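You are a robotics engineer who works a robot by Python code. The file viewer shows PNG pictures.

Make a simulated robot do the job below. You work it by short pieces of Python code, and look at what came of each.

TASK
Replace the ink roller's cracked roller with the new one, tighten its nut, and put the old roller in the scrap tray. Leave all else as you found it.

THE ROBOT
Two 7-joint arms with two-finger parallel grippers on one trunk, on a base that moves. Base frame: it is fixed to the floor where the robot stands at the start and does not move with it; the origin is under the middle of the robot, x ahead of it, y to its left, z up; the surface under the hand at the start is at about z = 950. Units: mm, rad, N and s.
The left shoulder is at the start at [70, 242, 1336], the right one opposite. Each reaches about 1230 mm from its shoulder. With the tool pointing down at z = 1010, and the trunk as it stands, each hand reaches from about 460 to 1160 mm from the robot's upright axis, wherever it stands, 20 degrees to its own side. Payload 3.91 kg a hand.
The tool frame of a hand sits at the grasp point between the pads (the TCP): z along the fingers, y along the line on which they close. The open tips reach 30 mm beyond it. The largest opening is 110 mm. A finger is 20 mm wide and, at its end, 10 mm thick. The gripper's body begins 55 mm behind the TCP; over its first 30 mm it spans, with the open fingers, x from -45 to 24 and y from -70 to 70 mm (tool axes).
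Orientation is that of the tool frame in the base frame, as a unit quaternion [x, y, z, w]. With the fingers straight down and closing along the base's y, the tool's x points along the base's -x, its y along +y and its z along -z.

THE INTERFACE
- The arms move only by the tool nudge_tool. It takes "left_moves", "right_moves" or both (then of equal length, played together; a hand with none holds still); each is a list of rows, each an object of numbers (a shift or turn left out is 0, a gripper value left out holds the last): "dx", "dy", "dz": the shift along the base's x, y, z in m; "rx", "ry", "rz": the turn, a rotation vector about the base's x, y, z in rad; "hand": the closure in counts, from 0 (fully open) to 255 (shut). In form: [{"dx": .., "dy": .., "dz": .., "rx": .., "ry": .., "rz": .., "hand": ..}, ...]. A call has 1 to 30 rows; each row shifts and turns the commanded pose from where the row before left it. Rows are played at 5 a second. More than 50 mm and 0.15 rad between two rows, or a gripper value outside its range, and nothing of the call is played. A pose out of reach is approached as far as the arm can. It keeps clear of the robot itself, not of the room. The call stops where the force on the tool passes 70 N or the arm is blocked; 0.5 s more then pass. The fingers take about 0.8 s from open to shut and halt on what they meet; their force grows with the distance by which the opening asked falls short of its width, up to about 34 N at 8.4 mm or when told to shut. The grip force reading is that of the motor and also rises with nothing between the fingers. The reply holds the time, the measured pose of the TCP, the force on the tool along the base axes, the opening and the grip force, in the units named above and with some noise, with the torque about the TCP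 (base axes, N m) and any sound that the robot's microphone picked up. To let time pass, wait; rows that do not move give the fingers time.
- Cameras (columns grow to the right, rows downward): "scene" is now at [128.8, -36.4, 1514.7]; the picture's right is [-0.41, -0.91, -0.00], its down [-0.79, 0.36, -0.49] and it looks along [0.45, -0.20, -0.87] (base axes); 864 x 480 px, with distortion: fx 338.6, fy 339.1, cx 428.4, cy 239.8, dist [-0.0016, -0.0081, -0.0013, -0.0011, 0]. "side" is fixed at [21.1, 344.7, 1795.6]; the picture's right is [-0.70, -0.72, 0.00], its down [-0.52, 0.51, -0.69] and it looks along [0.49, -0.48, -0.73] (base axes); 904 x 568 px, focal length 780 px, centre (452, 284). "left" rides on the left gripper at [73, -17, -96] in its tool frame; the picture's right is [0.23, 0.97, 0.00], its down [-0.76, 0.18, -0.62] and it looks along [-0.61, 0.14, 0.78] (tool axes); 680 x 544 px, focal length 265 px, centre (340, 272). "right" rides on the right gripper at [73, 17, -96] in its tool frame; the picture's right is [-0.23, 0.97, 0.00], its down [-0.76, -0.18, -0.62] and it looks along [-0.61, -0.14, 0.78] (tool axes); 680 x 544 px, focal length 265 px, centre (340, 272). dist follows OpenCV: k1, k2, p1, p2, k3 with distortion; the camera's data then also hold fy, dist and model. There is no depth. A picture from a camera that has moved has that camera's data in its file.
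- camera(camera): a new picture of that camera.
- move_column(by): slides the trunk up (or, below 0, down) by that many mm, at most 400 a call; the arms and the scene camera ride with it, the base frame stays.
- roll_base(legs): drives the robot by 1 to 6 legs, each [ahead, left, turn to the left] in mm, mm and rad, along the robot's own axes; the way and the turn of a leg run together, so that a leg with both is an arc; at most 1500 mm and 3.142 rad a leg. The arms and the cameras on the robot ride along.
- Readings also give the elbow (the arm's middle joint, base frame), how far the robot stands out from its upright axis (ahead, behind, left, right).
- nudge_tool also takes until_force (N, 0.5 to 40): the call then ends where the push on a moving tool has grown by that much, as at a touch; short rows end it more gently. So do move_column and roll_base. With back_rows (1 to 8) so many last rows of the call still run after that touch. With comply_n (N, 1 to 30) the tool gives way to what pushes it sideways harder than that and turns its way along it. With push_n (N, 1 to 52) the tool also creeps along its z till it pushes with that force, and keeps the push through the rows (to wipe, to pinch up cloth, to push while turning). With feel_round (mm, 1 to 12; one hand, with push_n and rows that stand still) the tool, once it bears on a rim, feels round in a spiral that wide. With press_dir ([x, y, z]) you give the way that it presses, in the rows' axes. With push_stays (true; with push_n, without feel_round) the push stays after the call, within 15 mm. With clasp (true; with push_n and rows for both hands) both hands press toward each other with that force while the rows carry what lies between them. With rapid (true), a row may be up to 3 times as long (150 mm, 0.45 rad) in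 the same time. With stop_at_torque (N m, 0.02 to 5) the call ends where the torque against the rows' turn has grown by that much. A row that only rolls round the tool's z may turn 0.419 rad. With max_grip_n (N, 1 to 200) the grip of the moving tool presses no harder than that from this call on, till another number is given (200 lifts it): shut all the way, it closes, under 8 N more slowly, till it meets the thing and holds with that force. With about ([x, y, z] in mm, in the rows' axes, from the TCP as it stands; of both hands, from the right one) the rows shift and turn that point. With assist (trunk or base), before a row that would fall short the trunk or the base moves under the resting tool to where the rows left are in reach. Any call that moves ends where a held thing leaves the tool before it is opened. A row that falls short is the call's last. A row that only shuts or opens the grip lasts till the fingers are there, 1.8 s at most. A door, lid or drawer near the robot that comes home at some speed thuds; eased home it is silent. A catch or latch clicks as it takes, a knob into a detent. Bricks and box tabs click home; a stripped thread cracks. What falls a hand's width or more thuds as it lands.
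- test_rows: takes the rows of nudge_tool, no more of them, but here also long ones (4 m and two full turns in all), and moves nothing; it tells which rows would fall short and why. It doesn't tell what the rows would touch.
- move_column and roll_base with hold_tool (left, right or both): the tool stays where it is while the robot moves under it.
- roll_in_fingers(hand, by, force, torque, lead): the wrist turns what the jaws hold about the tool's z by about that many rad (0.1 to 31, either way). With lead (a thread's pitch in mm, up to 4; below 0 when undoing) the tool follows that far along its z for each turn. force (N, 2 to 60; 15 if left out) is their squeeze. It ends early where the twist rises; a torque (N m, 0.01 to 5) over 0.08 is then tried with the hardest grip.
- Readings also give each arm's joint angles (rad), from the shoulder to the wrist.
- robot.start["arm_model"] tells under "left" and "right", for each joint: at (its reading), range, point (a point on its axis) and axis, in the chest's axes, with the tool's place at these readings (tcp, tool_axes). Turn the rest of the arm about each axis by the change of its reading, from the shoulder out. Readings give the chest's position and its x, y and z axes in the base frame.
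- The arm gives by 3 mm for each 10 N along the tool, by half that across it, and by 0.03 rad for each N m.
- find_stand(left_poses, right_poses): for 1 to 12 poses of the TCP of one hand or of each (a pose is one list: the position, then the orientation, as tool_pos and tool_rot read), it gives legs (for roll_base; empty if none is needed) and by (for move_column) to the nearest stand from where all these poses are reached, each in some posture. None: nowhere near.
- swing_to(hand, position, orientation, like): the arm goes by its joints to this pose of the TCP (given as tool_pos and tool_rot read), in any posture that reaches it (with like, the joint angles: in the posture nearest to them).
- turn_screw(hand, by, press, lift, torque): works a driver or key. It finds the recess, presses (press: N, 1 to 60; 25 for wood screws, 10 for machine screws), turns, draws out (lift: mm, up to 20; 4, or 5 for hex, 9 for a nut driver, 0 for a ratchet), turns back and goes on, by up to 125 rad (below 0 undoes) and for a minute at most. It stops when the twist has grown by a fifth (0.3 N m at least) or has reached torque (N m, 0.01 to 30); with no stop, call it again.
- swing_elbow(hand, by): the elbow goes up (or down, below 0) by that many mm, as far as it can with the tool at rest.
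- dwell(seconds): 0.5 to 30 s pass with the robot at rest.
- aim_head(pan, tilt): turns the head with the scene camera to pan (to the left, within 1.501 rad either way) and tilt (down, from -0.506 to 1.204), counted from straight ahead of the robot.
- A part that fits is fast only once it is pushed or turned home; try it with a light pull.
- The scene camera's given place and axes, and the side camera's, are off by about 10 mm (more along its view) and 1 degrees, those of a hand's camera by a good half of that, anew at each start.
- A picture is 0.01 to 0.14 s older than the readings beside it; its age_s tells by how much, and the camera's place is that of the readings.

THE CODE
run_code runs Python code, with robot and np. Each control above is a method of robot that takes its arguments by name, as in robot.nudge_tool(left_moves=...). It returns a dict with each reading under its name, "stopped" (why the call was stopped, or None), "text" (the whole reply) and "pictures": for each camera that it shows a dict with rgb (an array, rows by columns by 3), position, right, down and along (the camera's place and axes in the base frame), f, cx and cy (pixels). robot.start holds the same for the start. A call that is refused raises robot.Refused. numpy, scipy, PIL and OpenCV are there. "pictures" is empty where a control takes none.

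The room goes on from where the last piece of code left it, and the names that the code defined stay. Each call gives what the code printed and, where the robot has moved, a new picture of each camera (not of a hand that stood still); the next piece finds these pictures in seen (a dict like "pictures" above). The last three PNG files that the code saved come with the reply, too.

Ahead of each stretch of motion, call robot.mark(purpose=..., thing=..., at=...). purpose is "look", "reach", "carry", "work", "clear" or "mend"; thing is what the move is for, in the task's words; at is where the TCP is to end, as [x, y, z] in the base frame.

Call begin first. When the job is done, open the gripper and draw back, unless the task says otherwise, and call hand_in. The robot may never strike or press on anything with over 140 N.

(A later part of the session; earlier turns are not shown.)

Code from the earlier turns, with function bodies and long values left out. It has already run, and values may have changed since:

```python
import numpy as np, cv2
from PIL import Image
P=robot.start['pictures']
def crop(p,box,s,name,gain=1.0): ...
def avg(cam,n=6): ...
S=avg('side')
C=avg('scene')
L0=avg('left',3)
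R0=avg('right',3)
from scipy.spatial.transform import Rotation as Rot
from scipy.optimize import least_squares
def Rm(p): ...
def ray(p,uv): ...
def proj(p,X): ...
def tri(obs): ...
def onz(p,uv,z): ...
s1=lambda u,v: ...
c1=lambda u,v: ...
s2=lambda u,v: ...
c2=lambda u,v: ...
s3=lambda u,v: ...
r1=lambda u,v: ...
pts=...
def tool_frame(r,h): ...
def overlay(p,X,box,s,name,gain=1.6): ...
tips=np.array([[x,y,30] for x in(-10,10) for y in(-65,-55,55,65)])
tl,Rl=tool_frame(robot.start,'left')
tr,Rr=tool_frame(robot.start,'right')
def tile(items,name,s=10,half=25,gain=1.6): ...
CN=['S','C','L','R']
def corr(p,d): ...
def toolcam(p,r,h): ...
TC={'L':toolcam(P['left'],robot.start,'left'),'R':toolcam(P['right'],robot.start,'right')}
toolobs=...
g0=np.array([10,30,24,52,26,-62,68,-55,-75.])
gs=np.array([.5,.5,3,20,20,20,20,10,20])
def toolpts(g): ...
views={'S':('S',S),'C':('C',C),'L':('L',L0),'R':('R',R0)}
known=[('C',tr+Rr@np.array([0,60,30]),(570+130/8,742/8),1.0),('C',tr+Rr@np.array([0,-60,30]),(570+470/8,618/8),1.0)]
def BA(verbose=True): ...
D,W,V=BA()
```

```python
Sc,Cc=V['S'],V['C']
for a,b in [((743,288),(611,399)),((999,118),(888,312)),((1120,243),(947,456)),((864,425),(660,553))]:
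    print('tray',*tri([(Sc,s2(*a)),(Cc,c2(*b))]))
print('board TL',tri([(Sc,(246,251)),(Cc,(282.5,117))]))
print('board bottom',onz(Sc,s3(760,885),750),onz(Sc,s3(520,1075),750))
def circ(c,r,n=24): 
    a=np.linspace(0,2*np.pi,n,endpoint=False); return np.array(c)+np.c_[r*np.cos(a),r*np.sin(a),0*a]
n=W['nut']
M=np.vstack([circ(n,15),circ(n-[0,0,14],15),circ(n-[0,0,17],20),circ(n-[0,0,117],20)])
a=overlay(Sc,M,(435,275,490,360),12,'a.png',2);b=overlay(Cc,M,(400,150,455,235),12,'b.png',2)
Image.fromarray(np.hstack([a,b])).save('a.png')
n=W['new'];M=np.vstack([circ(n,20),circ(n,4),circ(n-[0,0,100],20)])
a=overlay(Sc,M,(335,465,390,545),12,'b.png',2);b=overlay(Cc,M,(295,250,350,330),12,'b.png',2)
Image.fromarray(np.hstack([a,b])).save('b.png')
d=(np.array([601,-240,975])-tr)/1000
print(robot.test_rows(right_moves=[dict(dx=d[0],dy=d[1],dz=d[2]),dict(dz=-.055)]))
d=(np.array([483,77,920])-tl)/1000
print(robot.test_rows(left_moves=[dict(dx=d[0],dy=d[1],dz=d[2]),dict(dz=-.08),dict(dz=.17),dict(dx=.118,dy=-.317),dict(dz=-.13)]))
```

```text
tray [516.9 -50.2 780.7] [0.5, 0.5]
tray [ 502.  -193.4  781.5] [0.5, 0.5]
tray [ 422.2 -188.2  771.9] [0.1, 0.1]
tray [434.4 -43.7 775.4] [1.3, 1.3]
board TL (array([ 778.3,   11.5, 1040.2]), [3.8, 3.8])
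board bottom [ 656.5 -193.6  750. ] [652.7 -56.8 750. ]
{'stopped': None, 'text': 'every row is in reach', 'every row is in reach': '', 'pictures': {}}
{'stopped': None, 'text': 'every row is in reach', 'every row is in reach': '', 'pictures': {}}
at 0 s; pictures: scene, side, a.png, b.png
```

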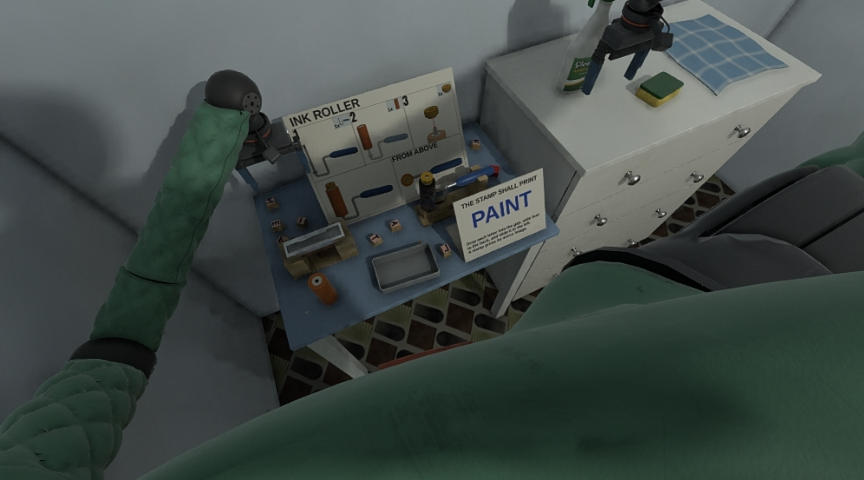

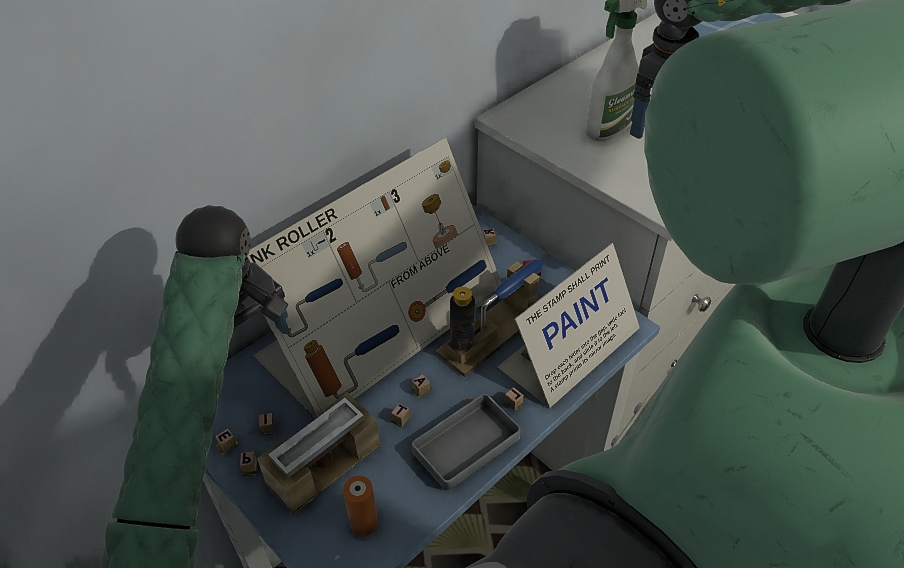

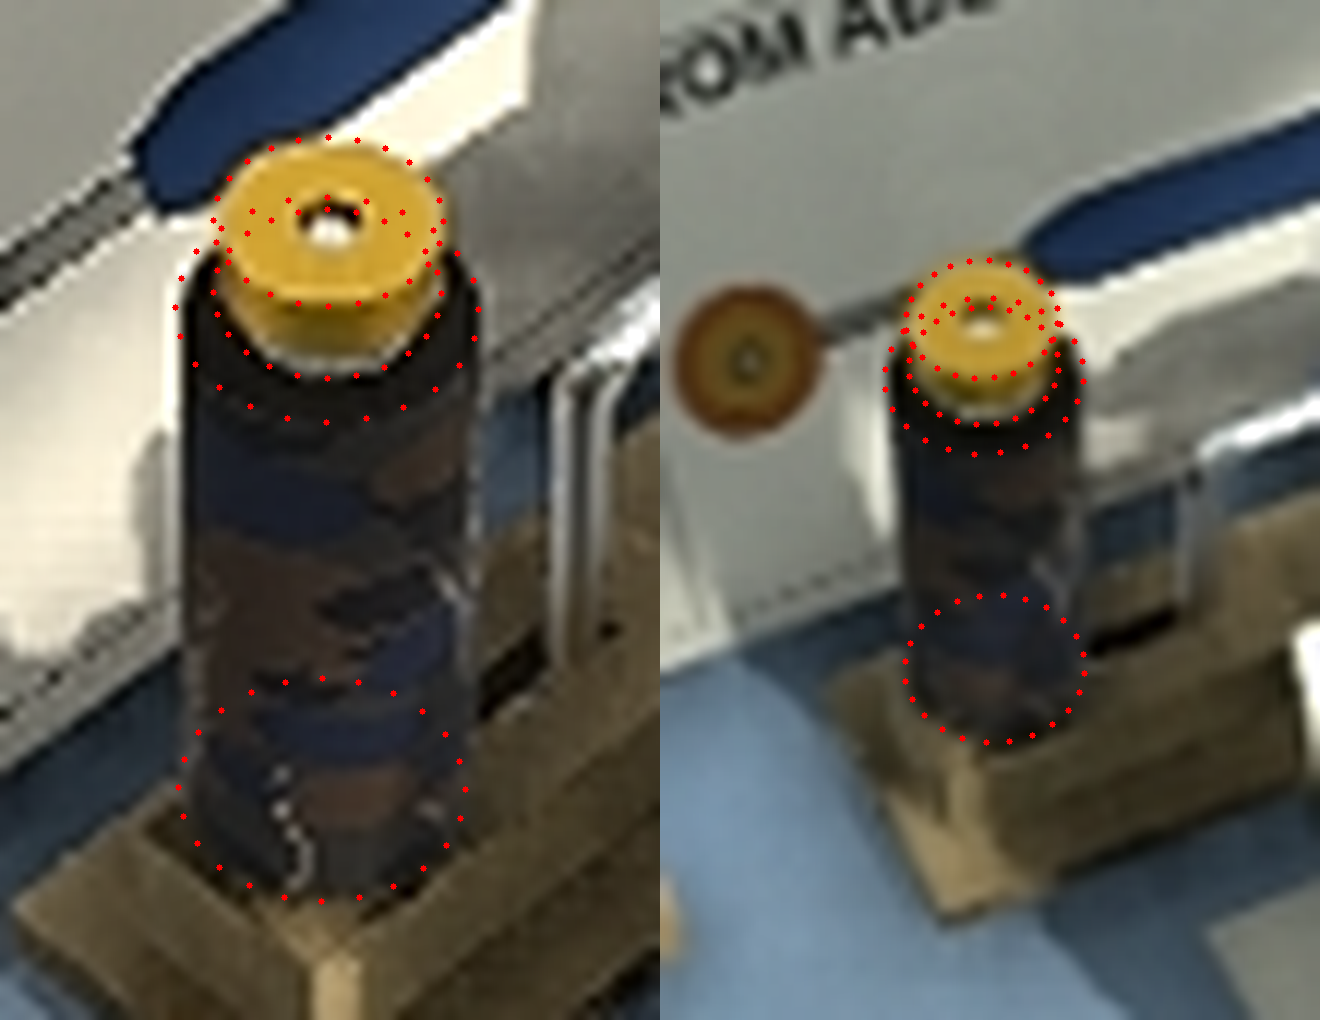

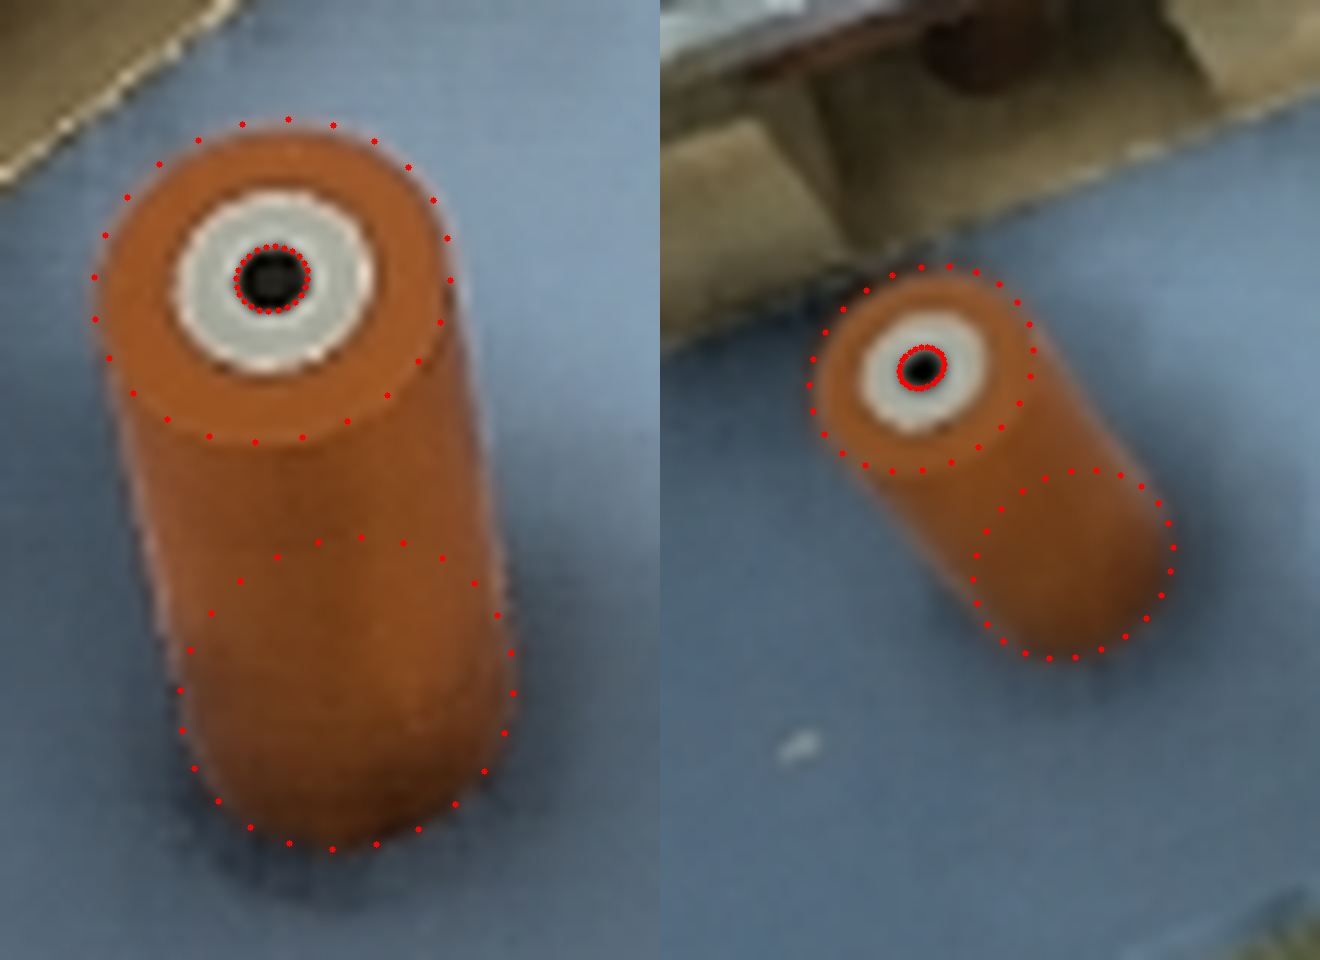

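```python
from scipy.interpolate import CubicSpline, PchipInterpolator
last=robot.start
RD=Rot.from_quat([0,1,0,0])
def yawR(a): return Rot.from_rotvec([0,0,a])*RD
def cnt(w): return float(np.clip(255*(1-w/110),0,255))
def bez(P,s):
    P=[np.array(p,float) for p in P]
    while len(P)>1: P=[(1-s)*a+s*b for a,b in zip(P[:-1],P[1:])]
    return P[0]
def path(h,ctrl,R1=None,n=None,w=None,rot=(0,1),wr=(0,1),step=32,p0=None,R0=None):
    if p0 is None: p0=np.array(last[h+'_tool_pos'])
    if R0 is None: R0=Rot.from_quat(last[h+'_tool_rot'])
    ss=np.linspace(0,1,300); Q=np.array([bez([p0]+list(ctrl),s) for s in ss])
    L=np.r_[0,np.cumsum(np.linalg.norm(np.diff(Q,axis=0),axis=1))]
    rv=(R1*R0.inv()).as_rotvec() if R1 is not None else np.zeros(3)
    if n is None: n=int(max(2,np.ceil(L[-1]/step),np.ceil(np.linalg.norm(rv)/0.1/(rot[1]-rot[0]))))
    u=np.linspace(0,1,n+1); e=0.45*u+0.55*(3*u*u-2*u**3)
    X=np.c_[[np.interp(e*L[-1],L,Q[:,k]) for k in range(3)]].T
    a=np.clip((e-rot[0])/(rot[1]-rot[0]),0,1); b=np.clip((u-wr[0])/(wr[1]-wr[0]),0,1)
    w0=last[h+'_gripper_width']; rows=[]
    for i in range(n):
        d=(X[i+1]-X[i])/1000; r=rv*(a[i+1]-a[i])
        row=dict(dx=d[0],dy=d[1],dz=d[2],rx=r[0],ry=r[1],rz=r[2]); row={k:float(v) for k,v in row.items()}
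        if w is not None and b[i+1]>0: row['hand']=cnt(w0+(w-w0)*b[i+1])
        rows.append(row)
    return rows
def go(**k):
    global last
    last=robot.nudge_tool(**k); print(last['text']); return last
rows=path('right',[(560,-450,1075),(601,-240,1075),(601,-240,958)],yawR(-1.4),w=52,rot=(0.15,0.92),wr=(0.3,0.9))
print(len(rows),robot.test_rows(right_moves=rows)['text'])
robot.mark(purpose='reach',thing='nut',at=[601,-240,924])
go(right_moves=rows)
```

```text
19 every row is in reach
t: 5.0
left_tool_pos: [727.8, 70.0, 947.5]
left_tool_rot: [-0.001, 1.0, 0.001, -0.001]
left_ft_force: [-0.5, 0.5, 0.4]
left_wrist_torque: [0.01, -0.01, -0.02]
left_gripper_width: 110.0
left_grip_force: 0.0
left_joint angles: [0.672, 0.368, -0.745, 1.822, 0.77, -2.023, 0.895]
left_elbow: [411.4, 415.2, 950.3]
right_tool_pos: [598.6, -241.0, 959.6]
right_tool_rot: [0.647, 0.763, -0.002, 0.001]
right_ft_force: [0.2, -0.5, -0.6]
right_wrist_torque: [-0.01, -0.02, 0.0]
right_gripper_width: 52.0
right_grip_force: 0.0
right_joint angles: [-1.059, 2.482, 0.506, 2.182, -1.637, 0.759, -0.403]
right_elbow: [468.2, -558.7, 1521.4]
right joints allow a turn about the tool's z of: [3.316, -2.443]
trunk travel left (down, up): [-781.0, 159.0]
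robot x, y, heading: [0.4, -0.6, 0.004]
stands out: [795.0, 270.0, 504.0, 657.0]
chest position: [12.8, -1.4, 1334.0]
chest axes: [[1.0, 0.0001, -0.0094], [-0.0001, 1.0, 0.0013], [0.0094, -0.0013, 1.0]]
head pan, tilt: [-0.424, 1.045]
at 5 s; pictures: scene, right, side
```

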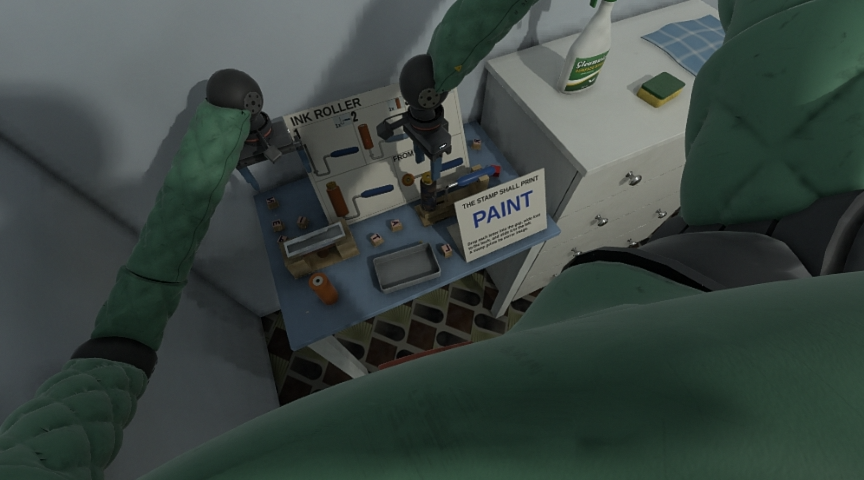

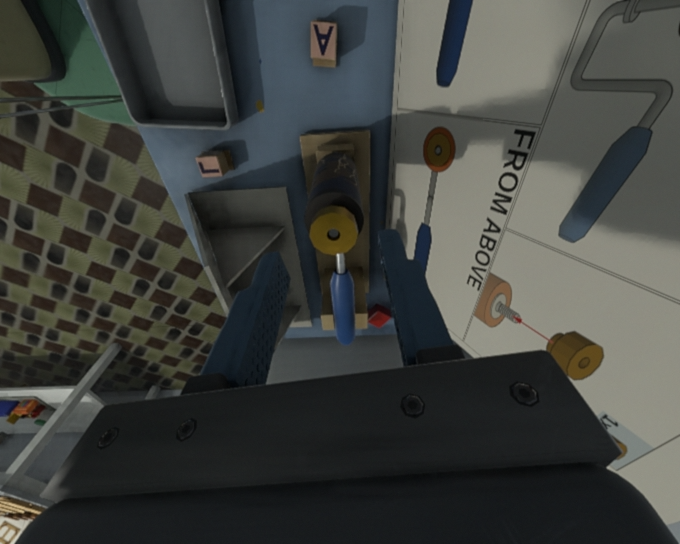

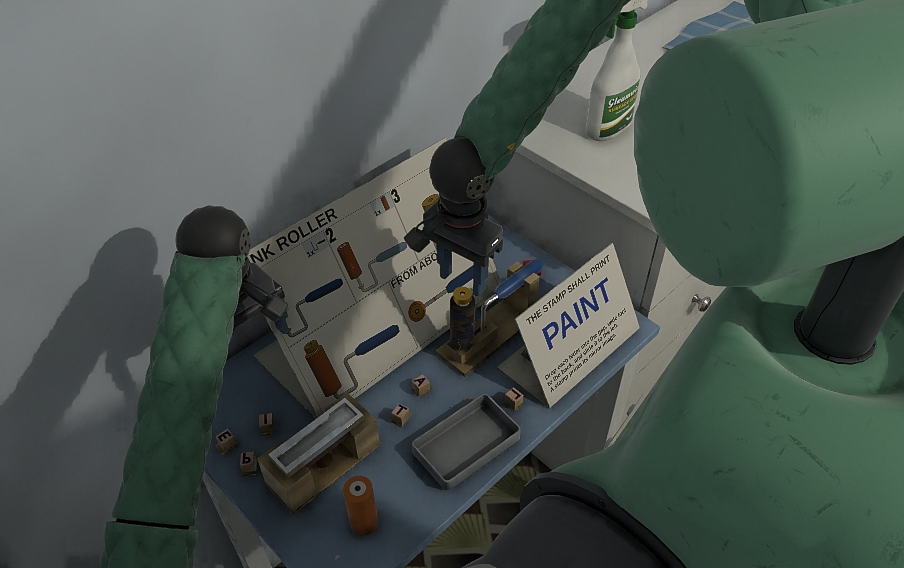

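```python
def avg(cam,n=6):
    ps=[robot.camera(camera=cam)['pictures'][cam] for i in range(n)]
    p=dict(ps[-1])
    for k in ['rgb','position','right','down','along']: p[k]=np.mean([np.array(q[k],float) for q in ps],0)
    p['sd']=np.std([q['position'] for q in ps],0)
    return p
R1=avg('right'); S1=avg('side'); C1=avg('scene')
print(R1['position'],R1['sd'],seen['right']['position'],last['pictures'].keys())
print(robot.camera(camera='right').keys())
print(toolcam(R1,last,'right'))
crop(R1,(250,110,430,350),5,'a.png',2)
tile([(R1,(323,42)),(R1,(209,165)),(R1,(260,105))],'b.png',s=9,half=25)
tile([(R1,(334,232)),(R1,(278,265)),(R1,(388,245))],'c.png',s=8,half=30,gain=2.5)
R1c=corr(R1,D['R'])
for k in ['nut','A','L','yspeck','baseFL','signTL']: print(k,proj(R1c,W[k]))
```

```text
[ 603.2 -165.1 1056.5] [1.13686838e-13 0.00000000e+00 0.00000000e+00] [ 603.2 -165.1 1056.5] dict_keys([])
dict_keys(['stopped', 'text', 'taken', 'pictures'])
{'position': array([ 73.72867025,  16.77219307, -97.23351646]), 'right': array([-2.25365404e-01,  9.74274209e-01, -4.46888666e-04]), 'down': array([-0.76117166, -0.17635761, -0.62411193]), 'along': array([-0.60813497, -0.14031308,  0.78133482]), 'f': 264.6, 'cx': 340.0, 'cy': 272.0}
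nut [338.59227029 229.86926847]
A [326.00347545  29.96678904]
L [209.14284364 161.63937701]
yspeck [259.62819395  98.96605448]
baseFL [299.86624109 129.33353524]
signTL [211.09005798 262.8956491 ]
at 5 s; pictures: a.png, b.png, c.png
```

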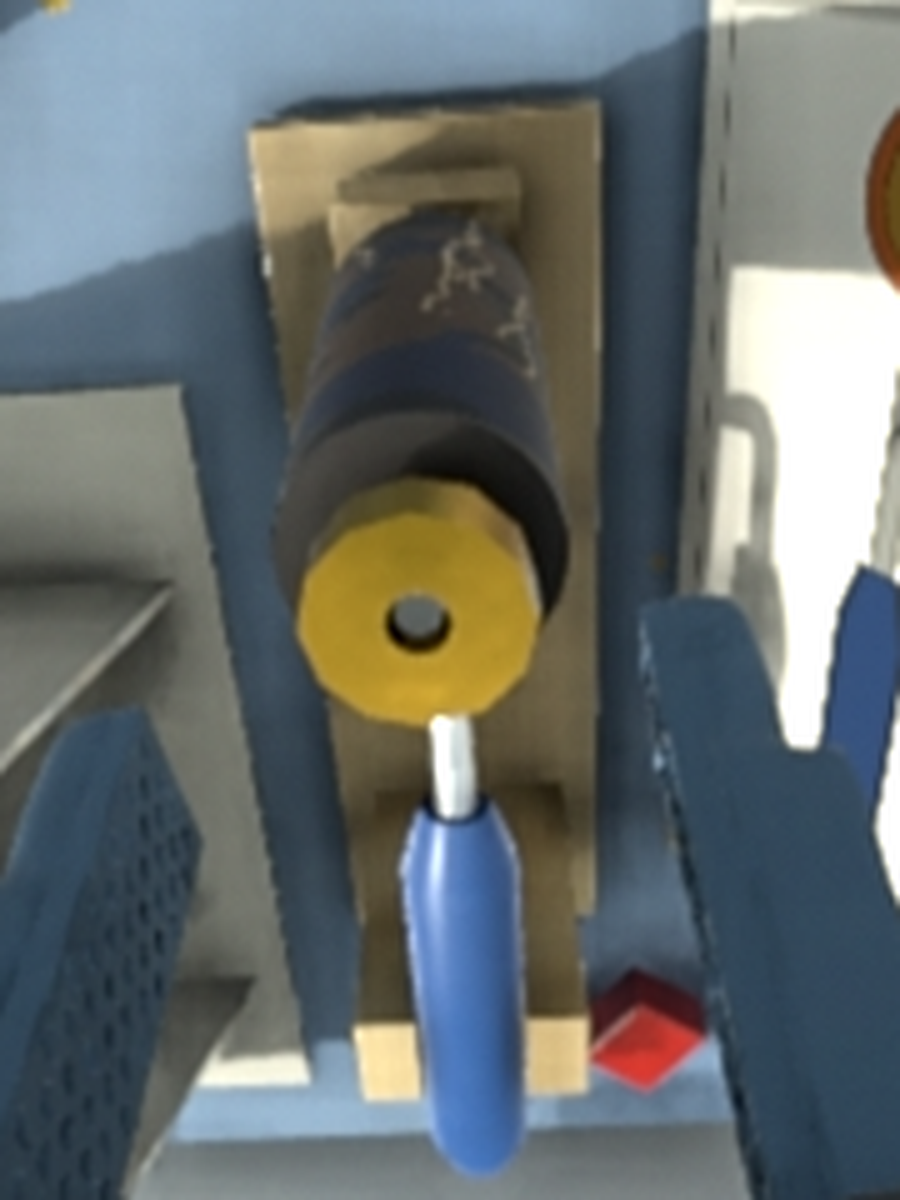

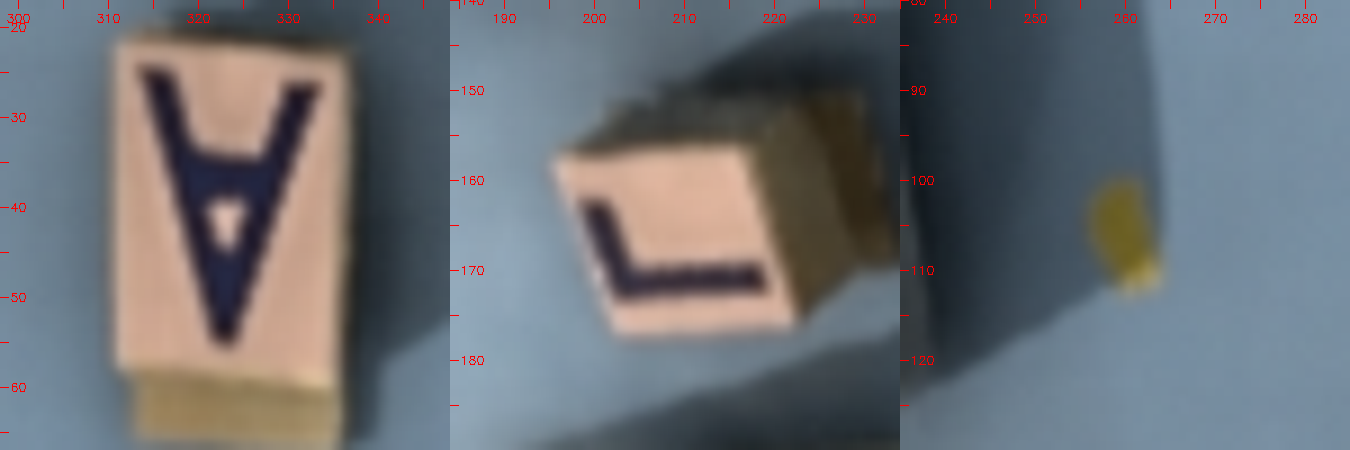

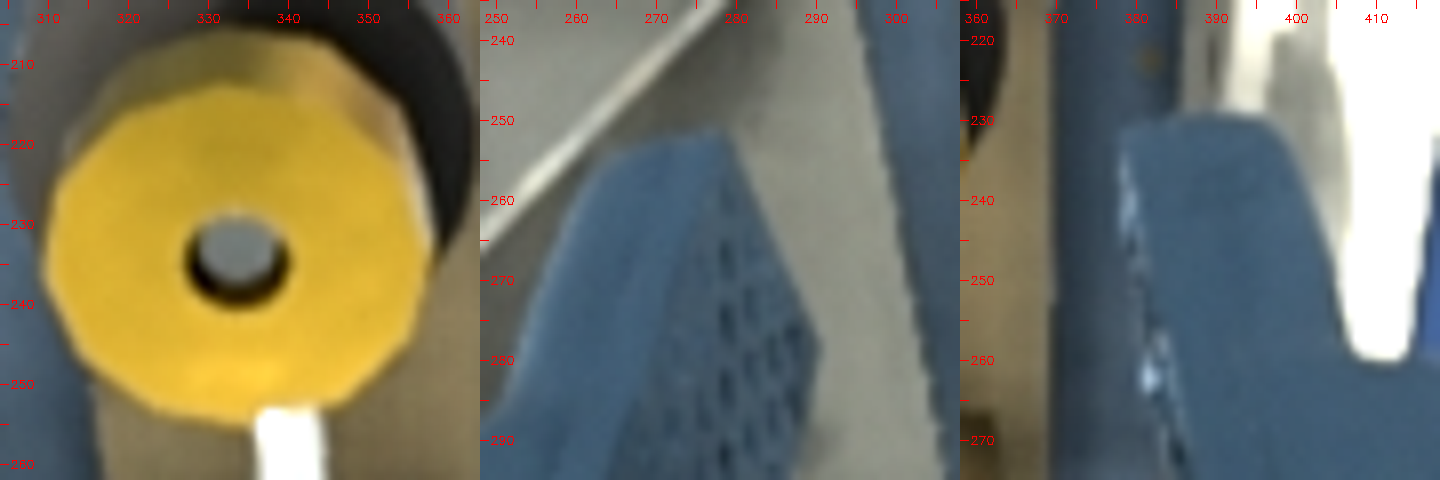

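```python
views['R1']=('R',R1); views['C1']=('C',C1)
q=lambda u,v:(250+u/5,110+v/5)
pts['nut']['R1']=(333.6,234.6); pts['A']['R1']=(323.6,41.2); pts['L']['R1']=(209.4,166.8); pts['yspeck']['R1']=(260,106.2)
pts['baseFL']['R1']=q(249,128); pts['postF']['R1']=q(390,1062); pts['postB']['R1']=q(557,1057)
del pts['baseFL']
D,W,V=BA()
t1,Rt1=tool_frame(last,'right')
tp=np.array([[x,y,30] for x in(-9.6,9.6) for y in(-26,26)])
print(proj(V['R1'],t1+tp@Rt1.T), proj(corr(TC['R'],D['R']),tp))
tp=np.array([[x,y,30] for x in(-9.6,9.6) for y in(-36,-26,26,36)])
a=overlay(corr(S1,D['S']),t1+tp@Rt1.T,(420,240,510,330),12,'a.png',2)
# nut polygon from the hand camera
vs=[(332,212.3),(343.5,214),(353,221.5),(358,233.3),(355.3,244.5),(346.5,252.6),(335,255.4),(323,253.3),(313.8,246.3),(309.3,236),(311.2,225),(319.8,216)]
for z in (902,904,906):
    Q=np.array([onz(V['R1'],v,z) for v in vs]); c=Q.mean(0); print(z,c.round(1),np.linalg.norm(Q-c,axis=1).round(1),np.degrees(np.arctan2(*(Q-c)[:,1::-1].T)).round(0))
```

```text
S [  0.7  -8.5 -14.7] [-0.005  -0.0005 -0.0001]
C [ 11.    5.1 -16.7] [ 0.0009 -0.0183  0.0109]
L [-1.1  5.2  7.4] [ 0.0183 -0.0088  0.0113]
R [ 4.1 -9.1  4. ] [ 0.0195 -0.0021 -0.0047]
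[  9.6  30.   22.4  45.3  24.9 -62.5  53.8 -54.1 -72.7]
toolL  [[0.2, -0.1], [-0.3, 0.4], [0.0, -0.3], [0.1, 0.0], [-0.1, -0.2], [0.2, -0.1], [0.0, 0.4], [-0.3, 0.4], [1.8, -0.2], [-0.3, -1.1], [-1.1, 0.5], [1.0, -0.1]]
toolR  [[0.1, -0.0], [0.2, 0.5], [-0.1, 0.6], [-0.2, -1.0], [0.3, -0.1], [0.1, -0.3], [0.3, -0.1], [0.2, 0.2], [-3.0, 1.5], [-1.6, -0.3], [-1.5, 0.3], [-0.2, -0.3]]
nut [ 598.1 -241.1  906. ] [('S', [0.2, -0.3]), ('C', [-0.1, 0.2]), ('R1', [0.1, -0.2])]
new [480.6  75.5 847.2] [('S', [-0.0, -0.0]), ('C', [0.0, 0.0])]
A [ 594.7 -143.3  770. ] [('S', [0.6, -0.2]), ('C', [0.5, 0.3]), ('R1', [0.5, -0.7])]
T [572.4 -80.  774.6] [('S', [-0.0, -0.0]), ('C', [0.0, 0.0])]
L [ 469.9 -232.1  772.3] [('S', [-0.1, -0.0]), ('C', [0.0, 0.1]), ('R1', [-0.0, 0.1])]
speck [465.9 135.9 747.8] [('S', [-0.0, -0.0]), ('C', [0.0, 0.1])]
yspeck [ 527.2 -185.7  747.5] [('S', [0.1, 0.1]), ('C', [0.1, -0.3]), ('R1', [0.1, -0.2])]
E [729.9 145.2 769.3] [('S', [0.0, 0.0]), ('C', [0.1, -0.1]), ('L', [0.1, 0.1])]
I [710.4  81.8 770.9] [('S', [-0.2, 0.2]), ('C', [-0.5, -0.3]), ('L', [-0.7, -0.4])]
P [673.7 142.4 769.1] [('S', [-0.3, -0.0]), ('L', [-0.2, -0.3])]
N [812.7 144.6 768.6] [('C', [-0.3, -0.0]), ('L', [-0.3, -0.2])]
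signTL [ 508.8 -266.2  898.8] [('S', [0.1, 0.2]), ('C', [-0.0, -0.4])]
signBL [ 422.6 -267.3  748.7] [('S', [0.0, 0.0]), ('C', [-0.0, -0.1])]
signTR [ 507.3 -504.5  900.6] [('S', [-0.0, -0.2]), ('C', [-0.2, 0.1]), ('R', [-0.1, -0.2])]
boardTR [ 807.3 -405.5 1009.1] [('S', [-0.0, 0.2]), ('C', [0.1, -0.3])]
postF [ 578.9 -389.1  845.3] [('S', [-0.2, 0.1]), ('C', [0.2, 0.2]), ('R', [0.0, 0.2]), ('R1', [-0.1, 0.3])]
postB [ 617.3 -388.9  844.9] [('S', [0.1, -0.0]), ('C', [0.3, -0.0]), ('R', [0.2, -0.0]), ('R1', [0.3, -0.3])]
st1 [620.1 127.6 826.7] [('S', [-0.1, -0.1]), ('C', [0.0, 0.2])]
st2 [578.1 126.8 826.8] [('S', [0.0, 0.0]), ('C', [-0.0, -0.0])]
st3 [576.4 -13.  828.7] [('S', [-0.0, -0.0]), ('C', [0.0, 0.0])]
st4 [622.  -13.9 825.1] [('S', [-0.0, -0.0]), ('C', [0.0, 0.0])]
known0  [-0.5 -0.2]
known1  [-0.2  0.5]
[[293.49055126 278.16401834]
 [383.77856416 261.89492147]
 [281.67507529 250.71278955]
 [379.022445   231.57047276]] [[291.60129727 278.85679191]
 [382.01786837 262.37463005]
 [279.54083566 251.38427935]
 [377.02838358 232.00164709]]
902 [ 597.6 -243.6  902. ] [15.2 15.5 15.2 15.5 15.7 15.8 15.6 15.7 15.4 15.2 15.1 15.1] [  89.   63.   34.    1.  -30.  -61.  -90. -120. -150. -180.  150.  118.]
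904 [ 597.8 -242.4  904. ] [15.  15.3 15.  15.2 15.5 15.6 15.4 15.4 15.2 15.  14.9 14.8] [  89.   63.   34.    1.  -30.  -61.  -90. -120. -150.  180.  150.  119.]
906 [ 597.9 -241.3  906. ] [14.8 15.1 14.8 15.  15.3 15.4 15.2 15.2 14.9 14.8 14.7 14.6] [  88.   63.   34.    1.  -30.  -61.  -90. -120. -150.  180.  150.  118.]
at 5 s; pictures: a.png
```

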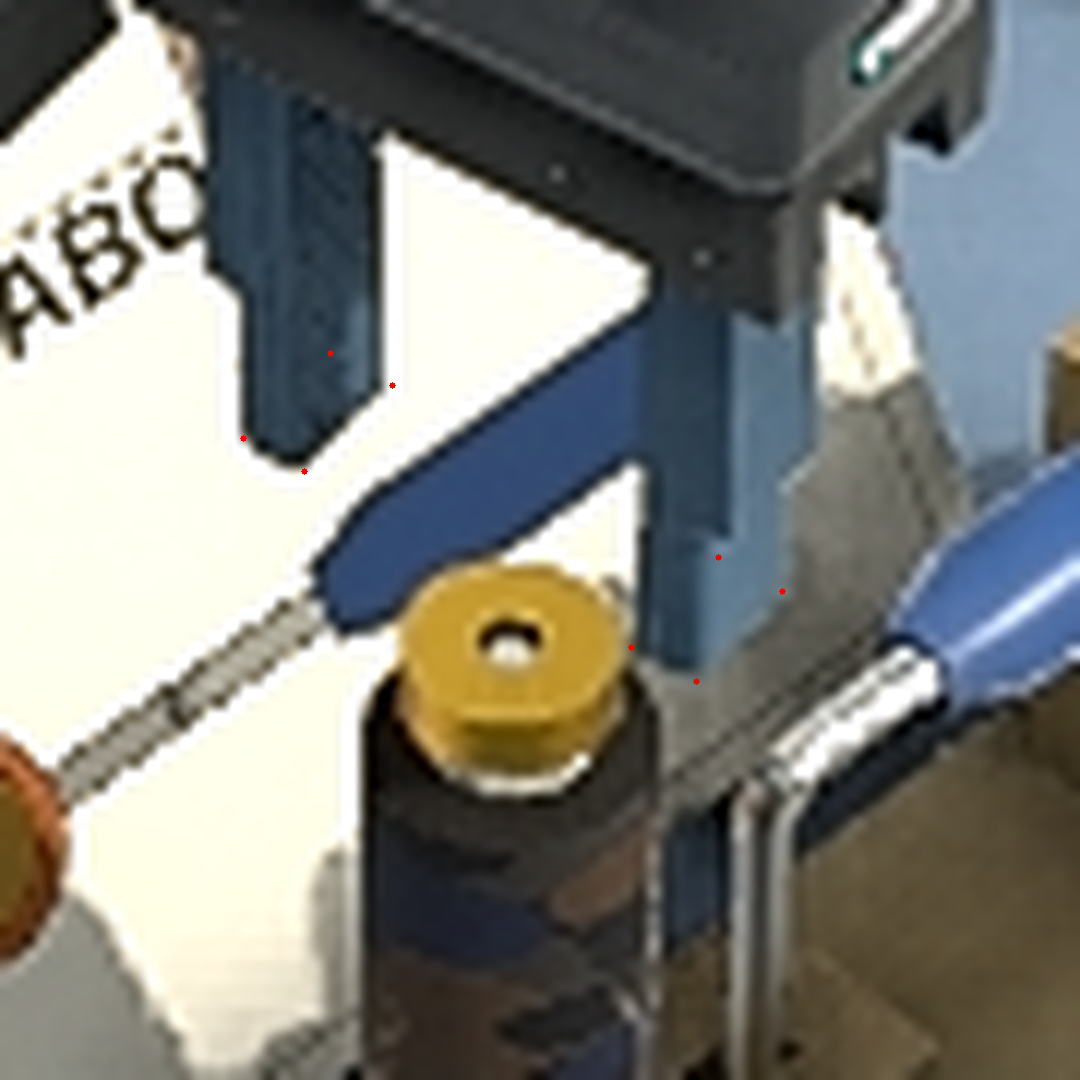

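```python
def nomcam(sg):
    a=np.arctan2(17,73); t=np.arccos(0.7814)
    along=np.array([-np.sin(t)*np.cos(a),-sg*np.sin(t)*np.sin(a),np.cos(t)]); right=np.array([-sg*np.sin(a),np.cos(a),0])
    return dict(position=np.array([73,17*sg,-96.]),right=right,down=np.cross(along,right),along=along,f=264.6,cx=340.,cy=272.)
TC={'L':nomcam(-1),'R':nomcam(1)}
def camtool(p,c):
    R=Rm(p)@Rm(TC[c]).T; return np.array(p['position'])-R@TC[c]['position'],R
t0,Rt0=camtool(R0,'R'); t1,Rt1=camtool(R1,'R'); print(t0,t1,Rot.from_matrix(Rt1).as_quat(),camtool(L0,'L')[0])
k=lambda u,v:(420+u/12,240+v/12)
known=[('C',t0+Rt0@np.array([0,60,30]),(570+130/8,742/8),1.0),('C',t0+Rt0@np.array([0,-60,30]),(570+470/8,618/8),1.0),
('S',t1+Rt1@np.array([9.6,26,30]),k(300,470),.4),('S',t1+Rt1@np.array([-9.6,26,30]),k(385,388),.4)]
D,W,V=BA(False)
for c in CN: print(c,D[c].round(4))
for k_ in ['nut','new','speck','yspeck','A','L','E','signBL']: print(k_,W[k_].round(1))
print('nut rel',W['nut']-t1, Rt1.T@(W['nut']-t1))
n=W['nut']
M=np.vstack([circ(n,15,12),circ(n-[0,0,12],15,12),circ(n-[0,0,16],20),circ(n-[0,0,116],20)])
overlay(V['R1'],M,(295,140,375,265),9,'a.png',2.2);
```

```text
[ 570.54964303 -680.1055451  1057.61111875] [ 598.41042431 -240.33276093  960.83866169] [ 0.64618157  0.76318037 -0.00190848  0.00120855] [728.59596357  68.52464072 946.56099622]
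S [ 2.8357e+00 -3.9945e+00 -9.9649e+00 -9.0000e-04 -2.1000e-03  2.4000e-03]
C [ 8.89020e+00  7.74750e+00 -1.34429e+01  5.60000e-03 -1.63000e-02
  1.22000e-02]
L [-2.6143  4.2305  8.4897  0.0138 -0.01    0.0099]
R [ 4.8064e+00 -9.7244e+00  3.1029e+00  1.5700e-02 -1.5000e-03 -2.7000e-03]
nut [ 598.9 -241.3  905.7]
new [481.5  74.3 848.1]
speck [467.6 134.3 748.4]
yspeck [ 528.4 -185.8  748.6]
A [ 595.8 -143.6  771.2]
L [ 471.1 -232.   773.2]
E [731.1 143.1 769.9]
signBL [ 424.1 -267.1  749.5]
nut rel [  0.49443205  -0.96281835 -55.09709183] [-0.79362815  0.40334656 55.10053064]
at 5 s; pictures: a.png
```

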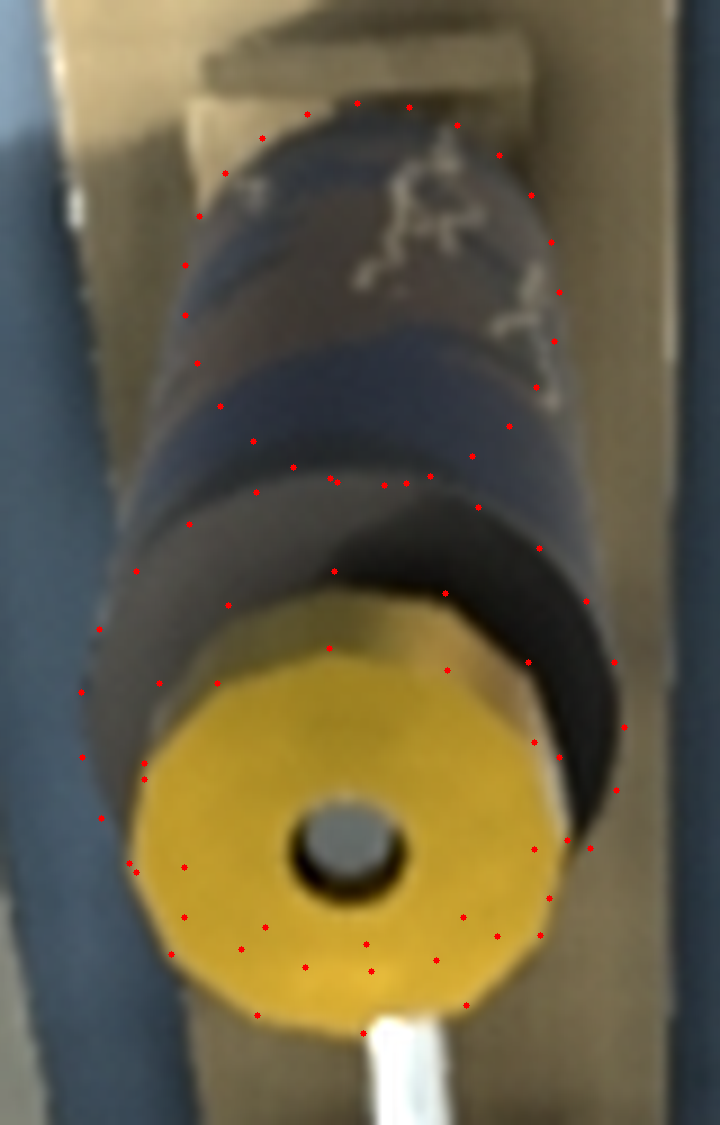

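```python
rows=[dict(dx=.0003,dy=-.0005,dz=-.015,rz=.05,hand=cnt(45)),dict(dx=.0002,dy=-.0004,dz=-.014,rz=.046,hand=cnt(39)),dict(dz=-.008)]
go(right_moves=rows)
R2=avg('right'); S2=avg('side'); t2,Rt2=camtool(R2,'R'); print(t2, Rt2.T@(W['nut']-t2))
a=overlay(corr(R2,D['R']),M,(270,190,410,330),7,'a.png',2.2)
b=overlay(corr(S2,D['S']),M,(430,260,500,330),12,'b.png',2.2)
```

```text
t: 6.1
left_tool_pos: [727.6, 70.0, 947.6]
left_tool_rot: [-0.001, 1.0, 0.001, -0.001]
left_ft_force: [0.4, 0.5, 0.4]
left_wrist_torque: [0.0, 0.02, 0.0]
left_gripper_width: 110.0
left_grip_force: 0.0
left_joint angles: [0.672, 0.368, -0.745, 1.824, 0.77, -2.023, 0.895]
left_elbow: [411.4, 415.2, 950.3]
right_tool_pos: [599.7, -241.1, 923.9]
right_tool_rot: [0.609, 0.793, -0.002, -0.001]
right_ft_force: [0.3, 0.0, 0.4]
right_wrist_torque: [0.02, 0.0, 0.03]
right_gripper_width: 39.1
right_grip_force: 0.1
right_joint angles: [-1.124, 2.505, 0.494, 2.149, -1.695, 0.721, -0.461]
right_elbow: [484.7, -550.1, 1497.9]
right joints allow a turn about the tool's z of: [3.491, -2.443]
trunk travel left (down, up): [-781.0, 159.0]
robot x, y, heading: [0.4, -0.6, 0.004]
stands out: [795.0, 270.0, 504.0, 647.0]
chest position: [12.6, -1.3, 1334.0]
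chest axes: [[1.0, 0.0, -0.0093], [0.0, 1.0, 0.0013], [0.0093, -0.0013, 1.0]]
head pan, tilt: [-0.424, 1.045]
[ 597.6468162  -240.29593835  922.59704733] [-1.32532096  1.01309766 16.84951706]
at 6 s; pictures: scene, right, side, a.png, b.png
```

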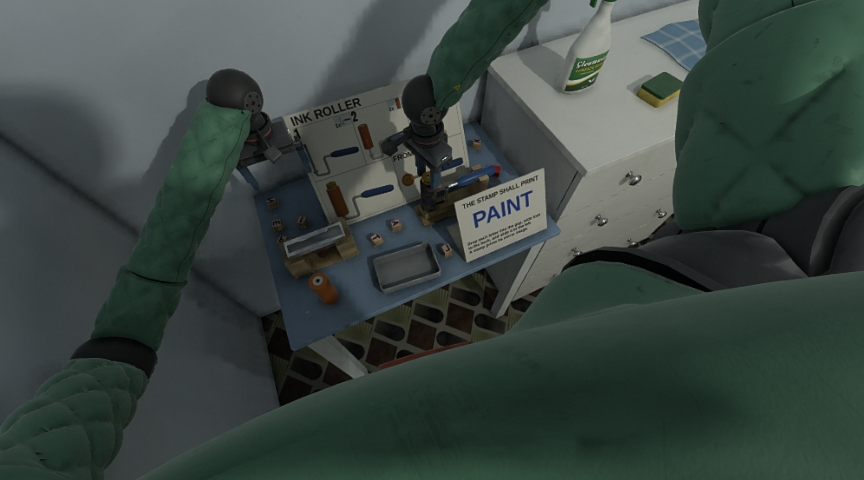

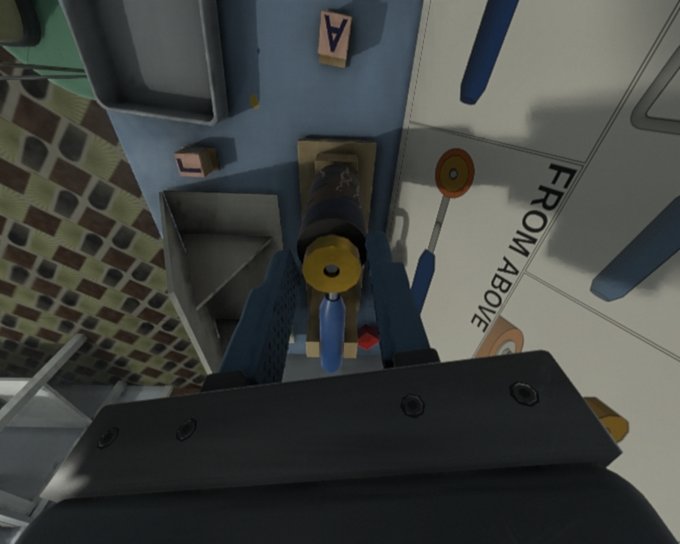

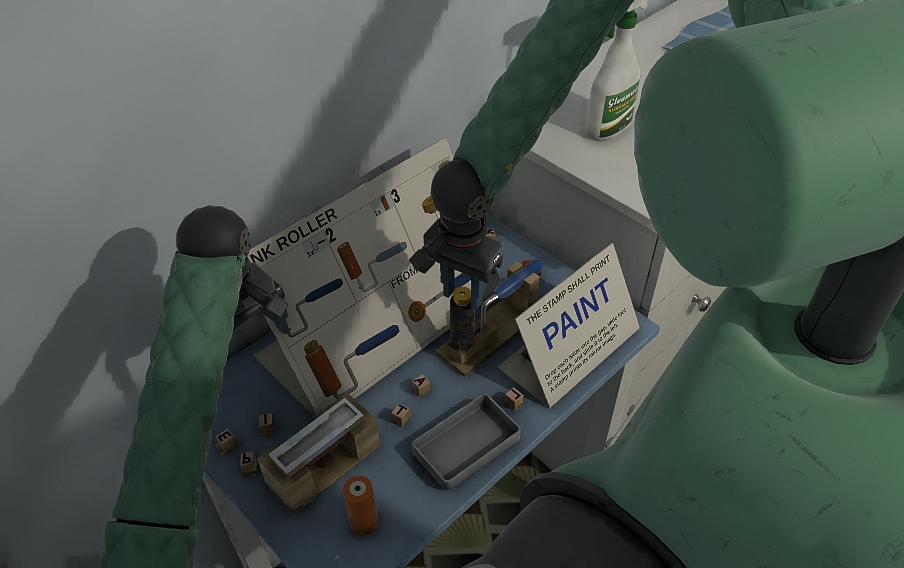

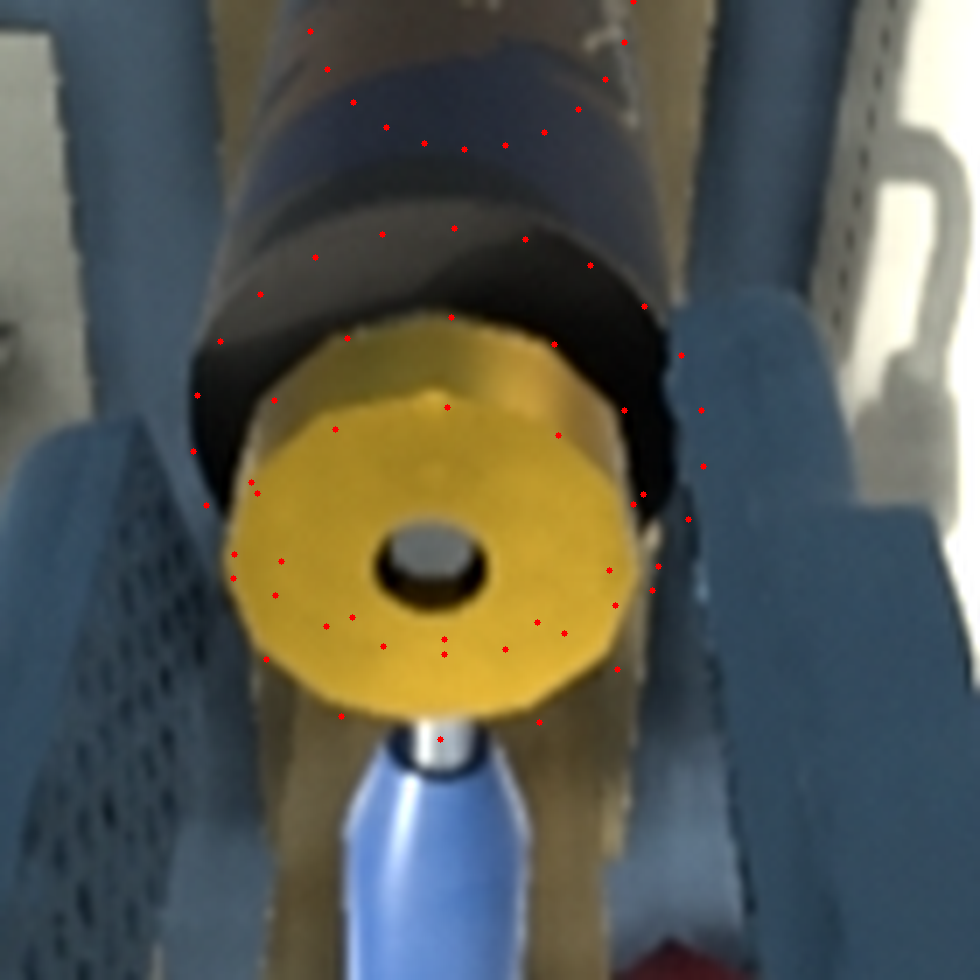

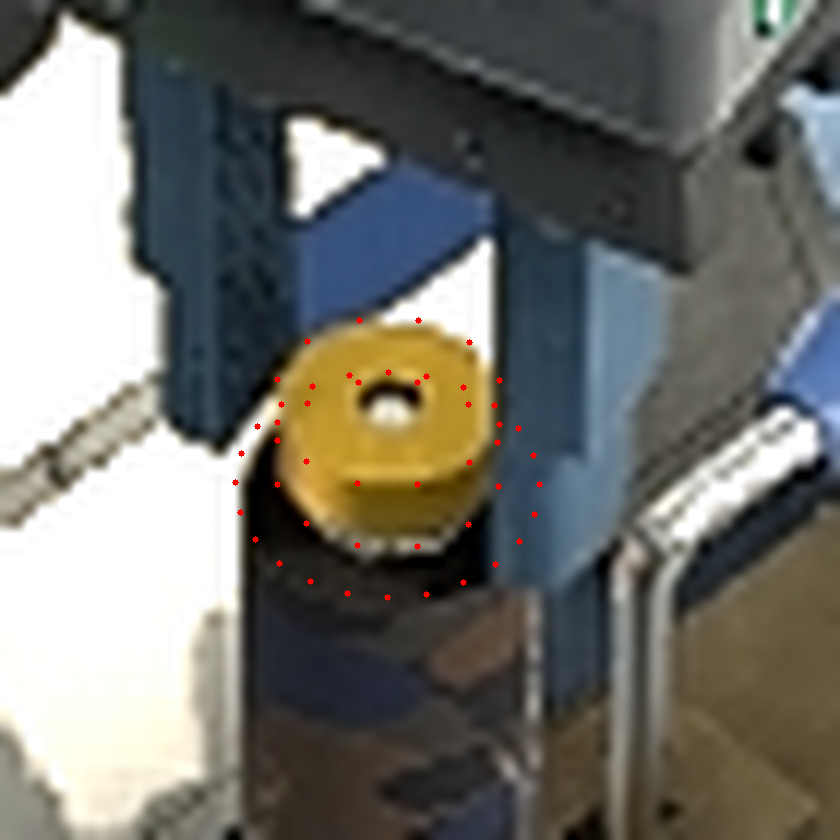

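```python
TR=corr(TC['R'],D['R']); TL=corr(TC['L'],D['L'])
print([onz(TR,(331.7,270.6),z) for z in (17,18,19)])
nutpose0=tool_frame(last,'right')
robot.mark(purpose='work',thing='nut',at=[600,-241,926])
last=robot.roll_in_fingers(hand='right',by=-6.283,force=20,torque=0.8,lead=-1.5); print(last['text'])
R3=avg('right'); S3=avg('side')
crop(R3,(270,190,410,330),7,'a.png',2.2)
b=overlay(corr(S3,D['S']),M,(430,260,500,330),12,'b.png',2.2)
```

```text
[array([ 0.5,  0.6, 17. ]), array([-0.2,  0.4, 18. ]), array([-0.9,  0.2, 19. ])]
t: 32.8
left_tool_pos: [727.6, 70.3, 947.5]
left_tool_rot: [-0.001, 1.0, 0.001, -0.001]
left_ft_force: [0.3, 0.2, 0.5]
left_mean force: [-0.02, 0.14, 0.11]
left_wrist_torque: [-0.04, -0.01, -0.01]
left_gripper_width: 110.0
left_grip_force: 0.1
left_joint angles: [0.672, 0.368, -0.745, 1.824, 0.77, -2.023, 0.895]
left_elbow: [411.4, 415.2, 950.3]
right_tool_pos: [599.1, -239.9, 925.2]
right_tool_rot: [0.608, 0.794, 0.005, 0.001]
right_ft_force: [-0.4, -0.2, -0.1]
right_mean force: [0.03, -0.59, -1.24]
right_wrist_torque: [0.0, 0.0, 0.02]
right_gripper_width: 44.2
right_grip_force: 0.1
right_joint angles: [-1.121, 2.496, 0.499, 2.155, -1.712, 0.719, -0.452]
right_elbow: [481.8, -555.1, 1498.3]
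trunk travel left (down, up): [-780.0, 160.0]
robot x, y, heading: [0.4, -0.6, 0.004]
stands out: [795.0, 270.0, 505.0, 651.0]
chest position: [12.6, -1.1, 1333.9]
chest axes: [[1.0, 0.0001, -0.0093], [-0.0001, 1.0, 0.0011], [0.0093, -0.0011, 1.0]]
head pan, tilt: [-0.424, 1.045]
fingers rolled: -6.283
strokes: 4
at 33 s; pictures: scene, right, side, a.png, b.png
```

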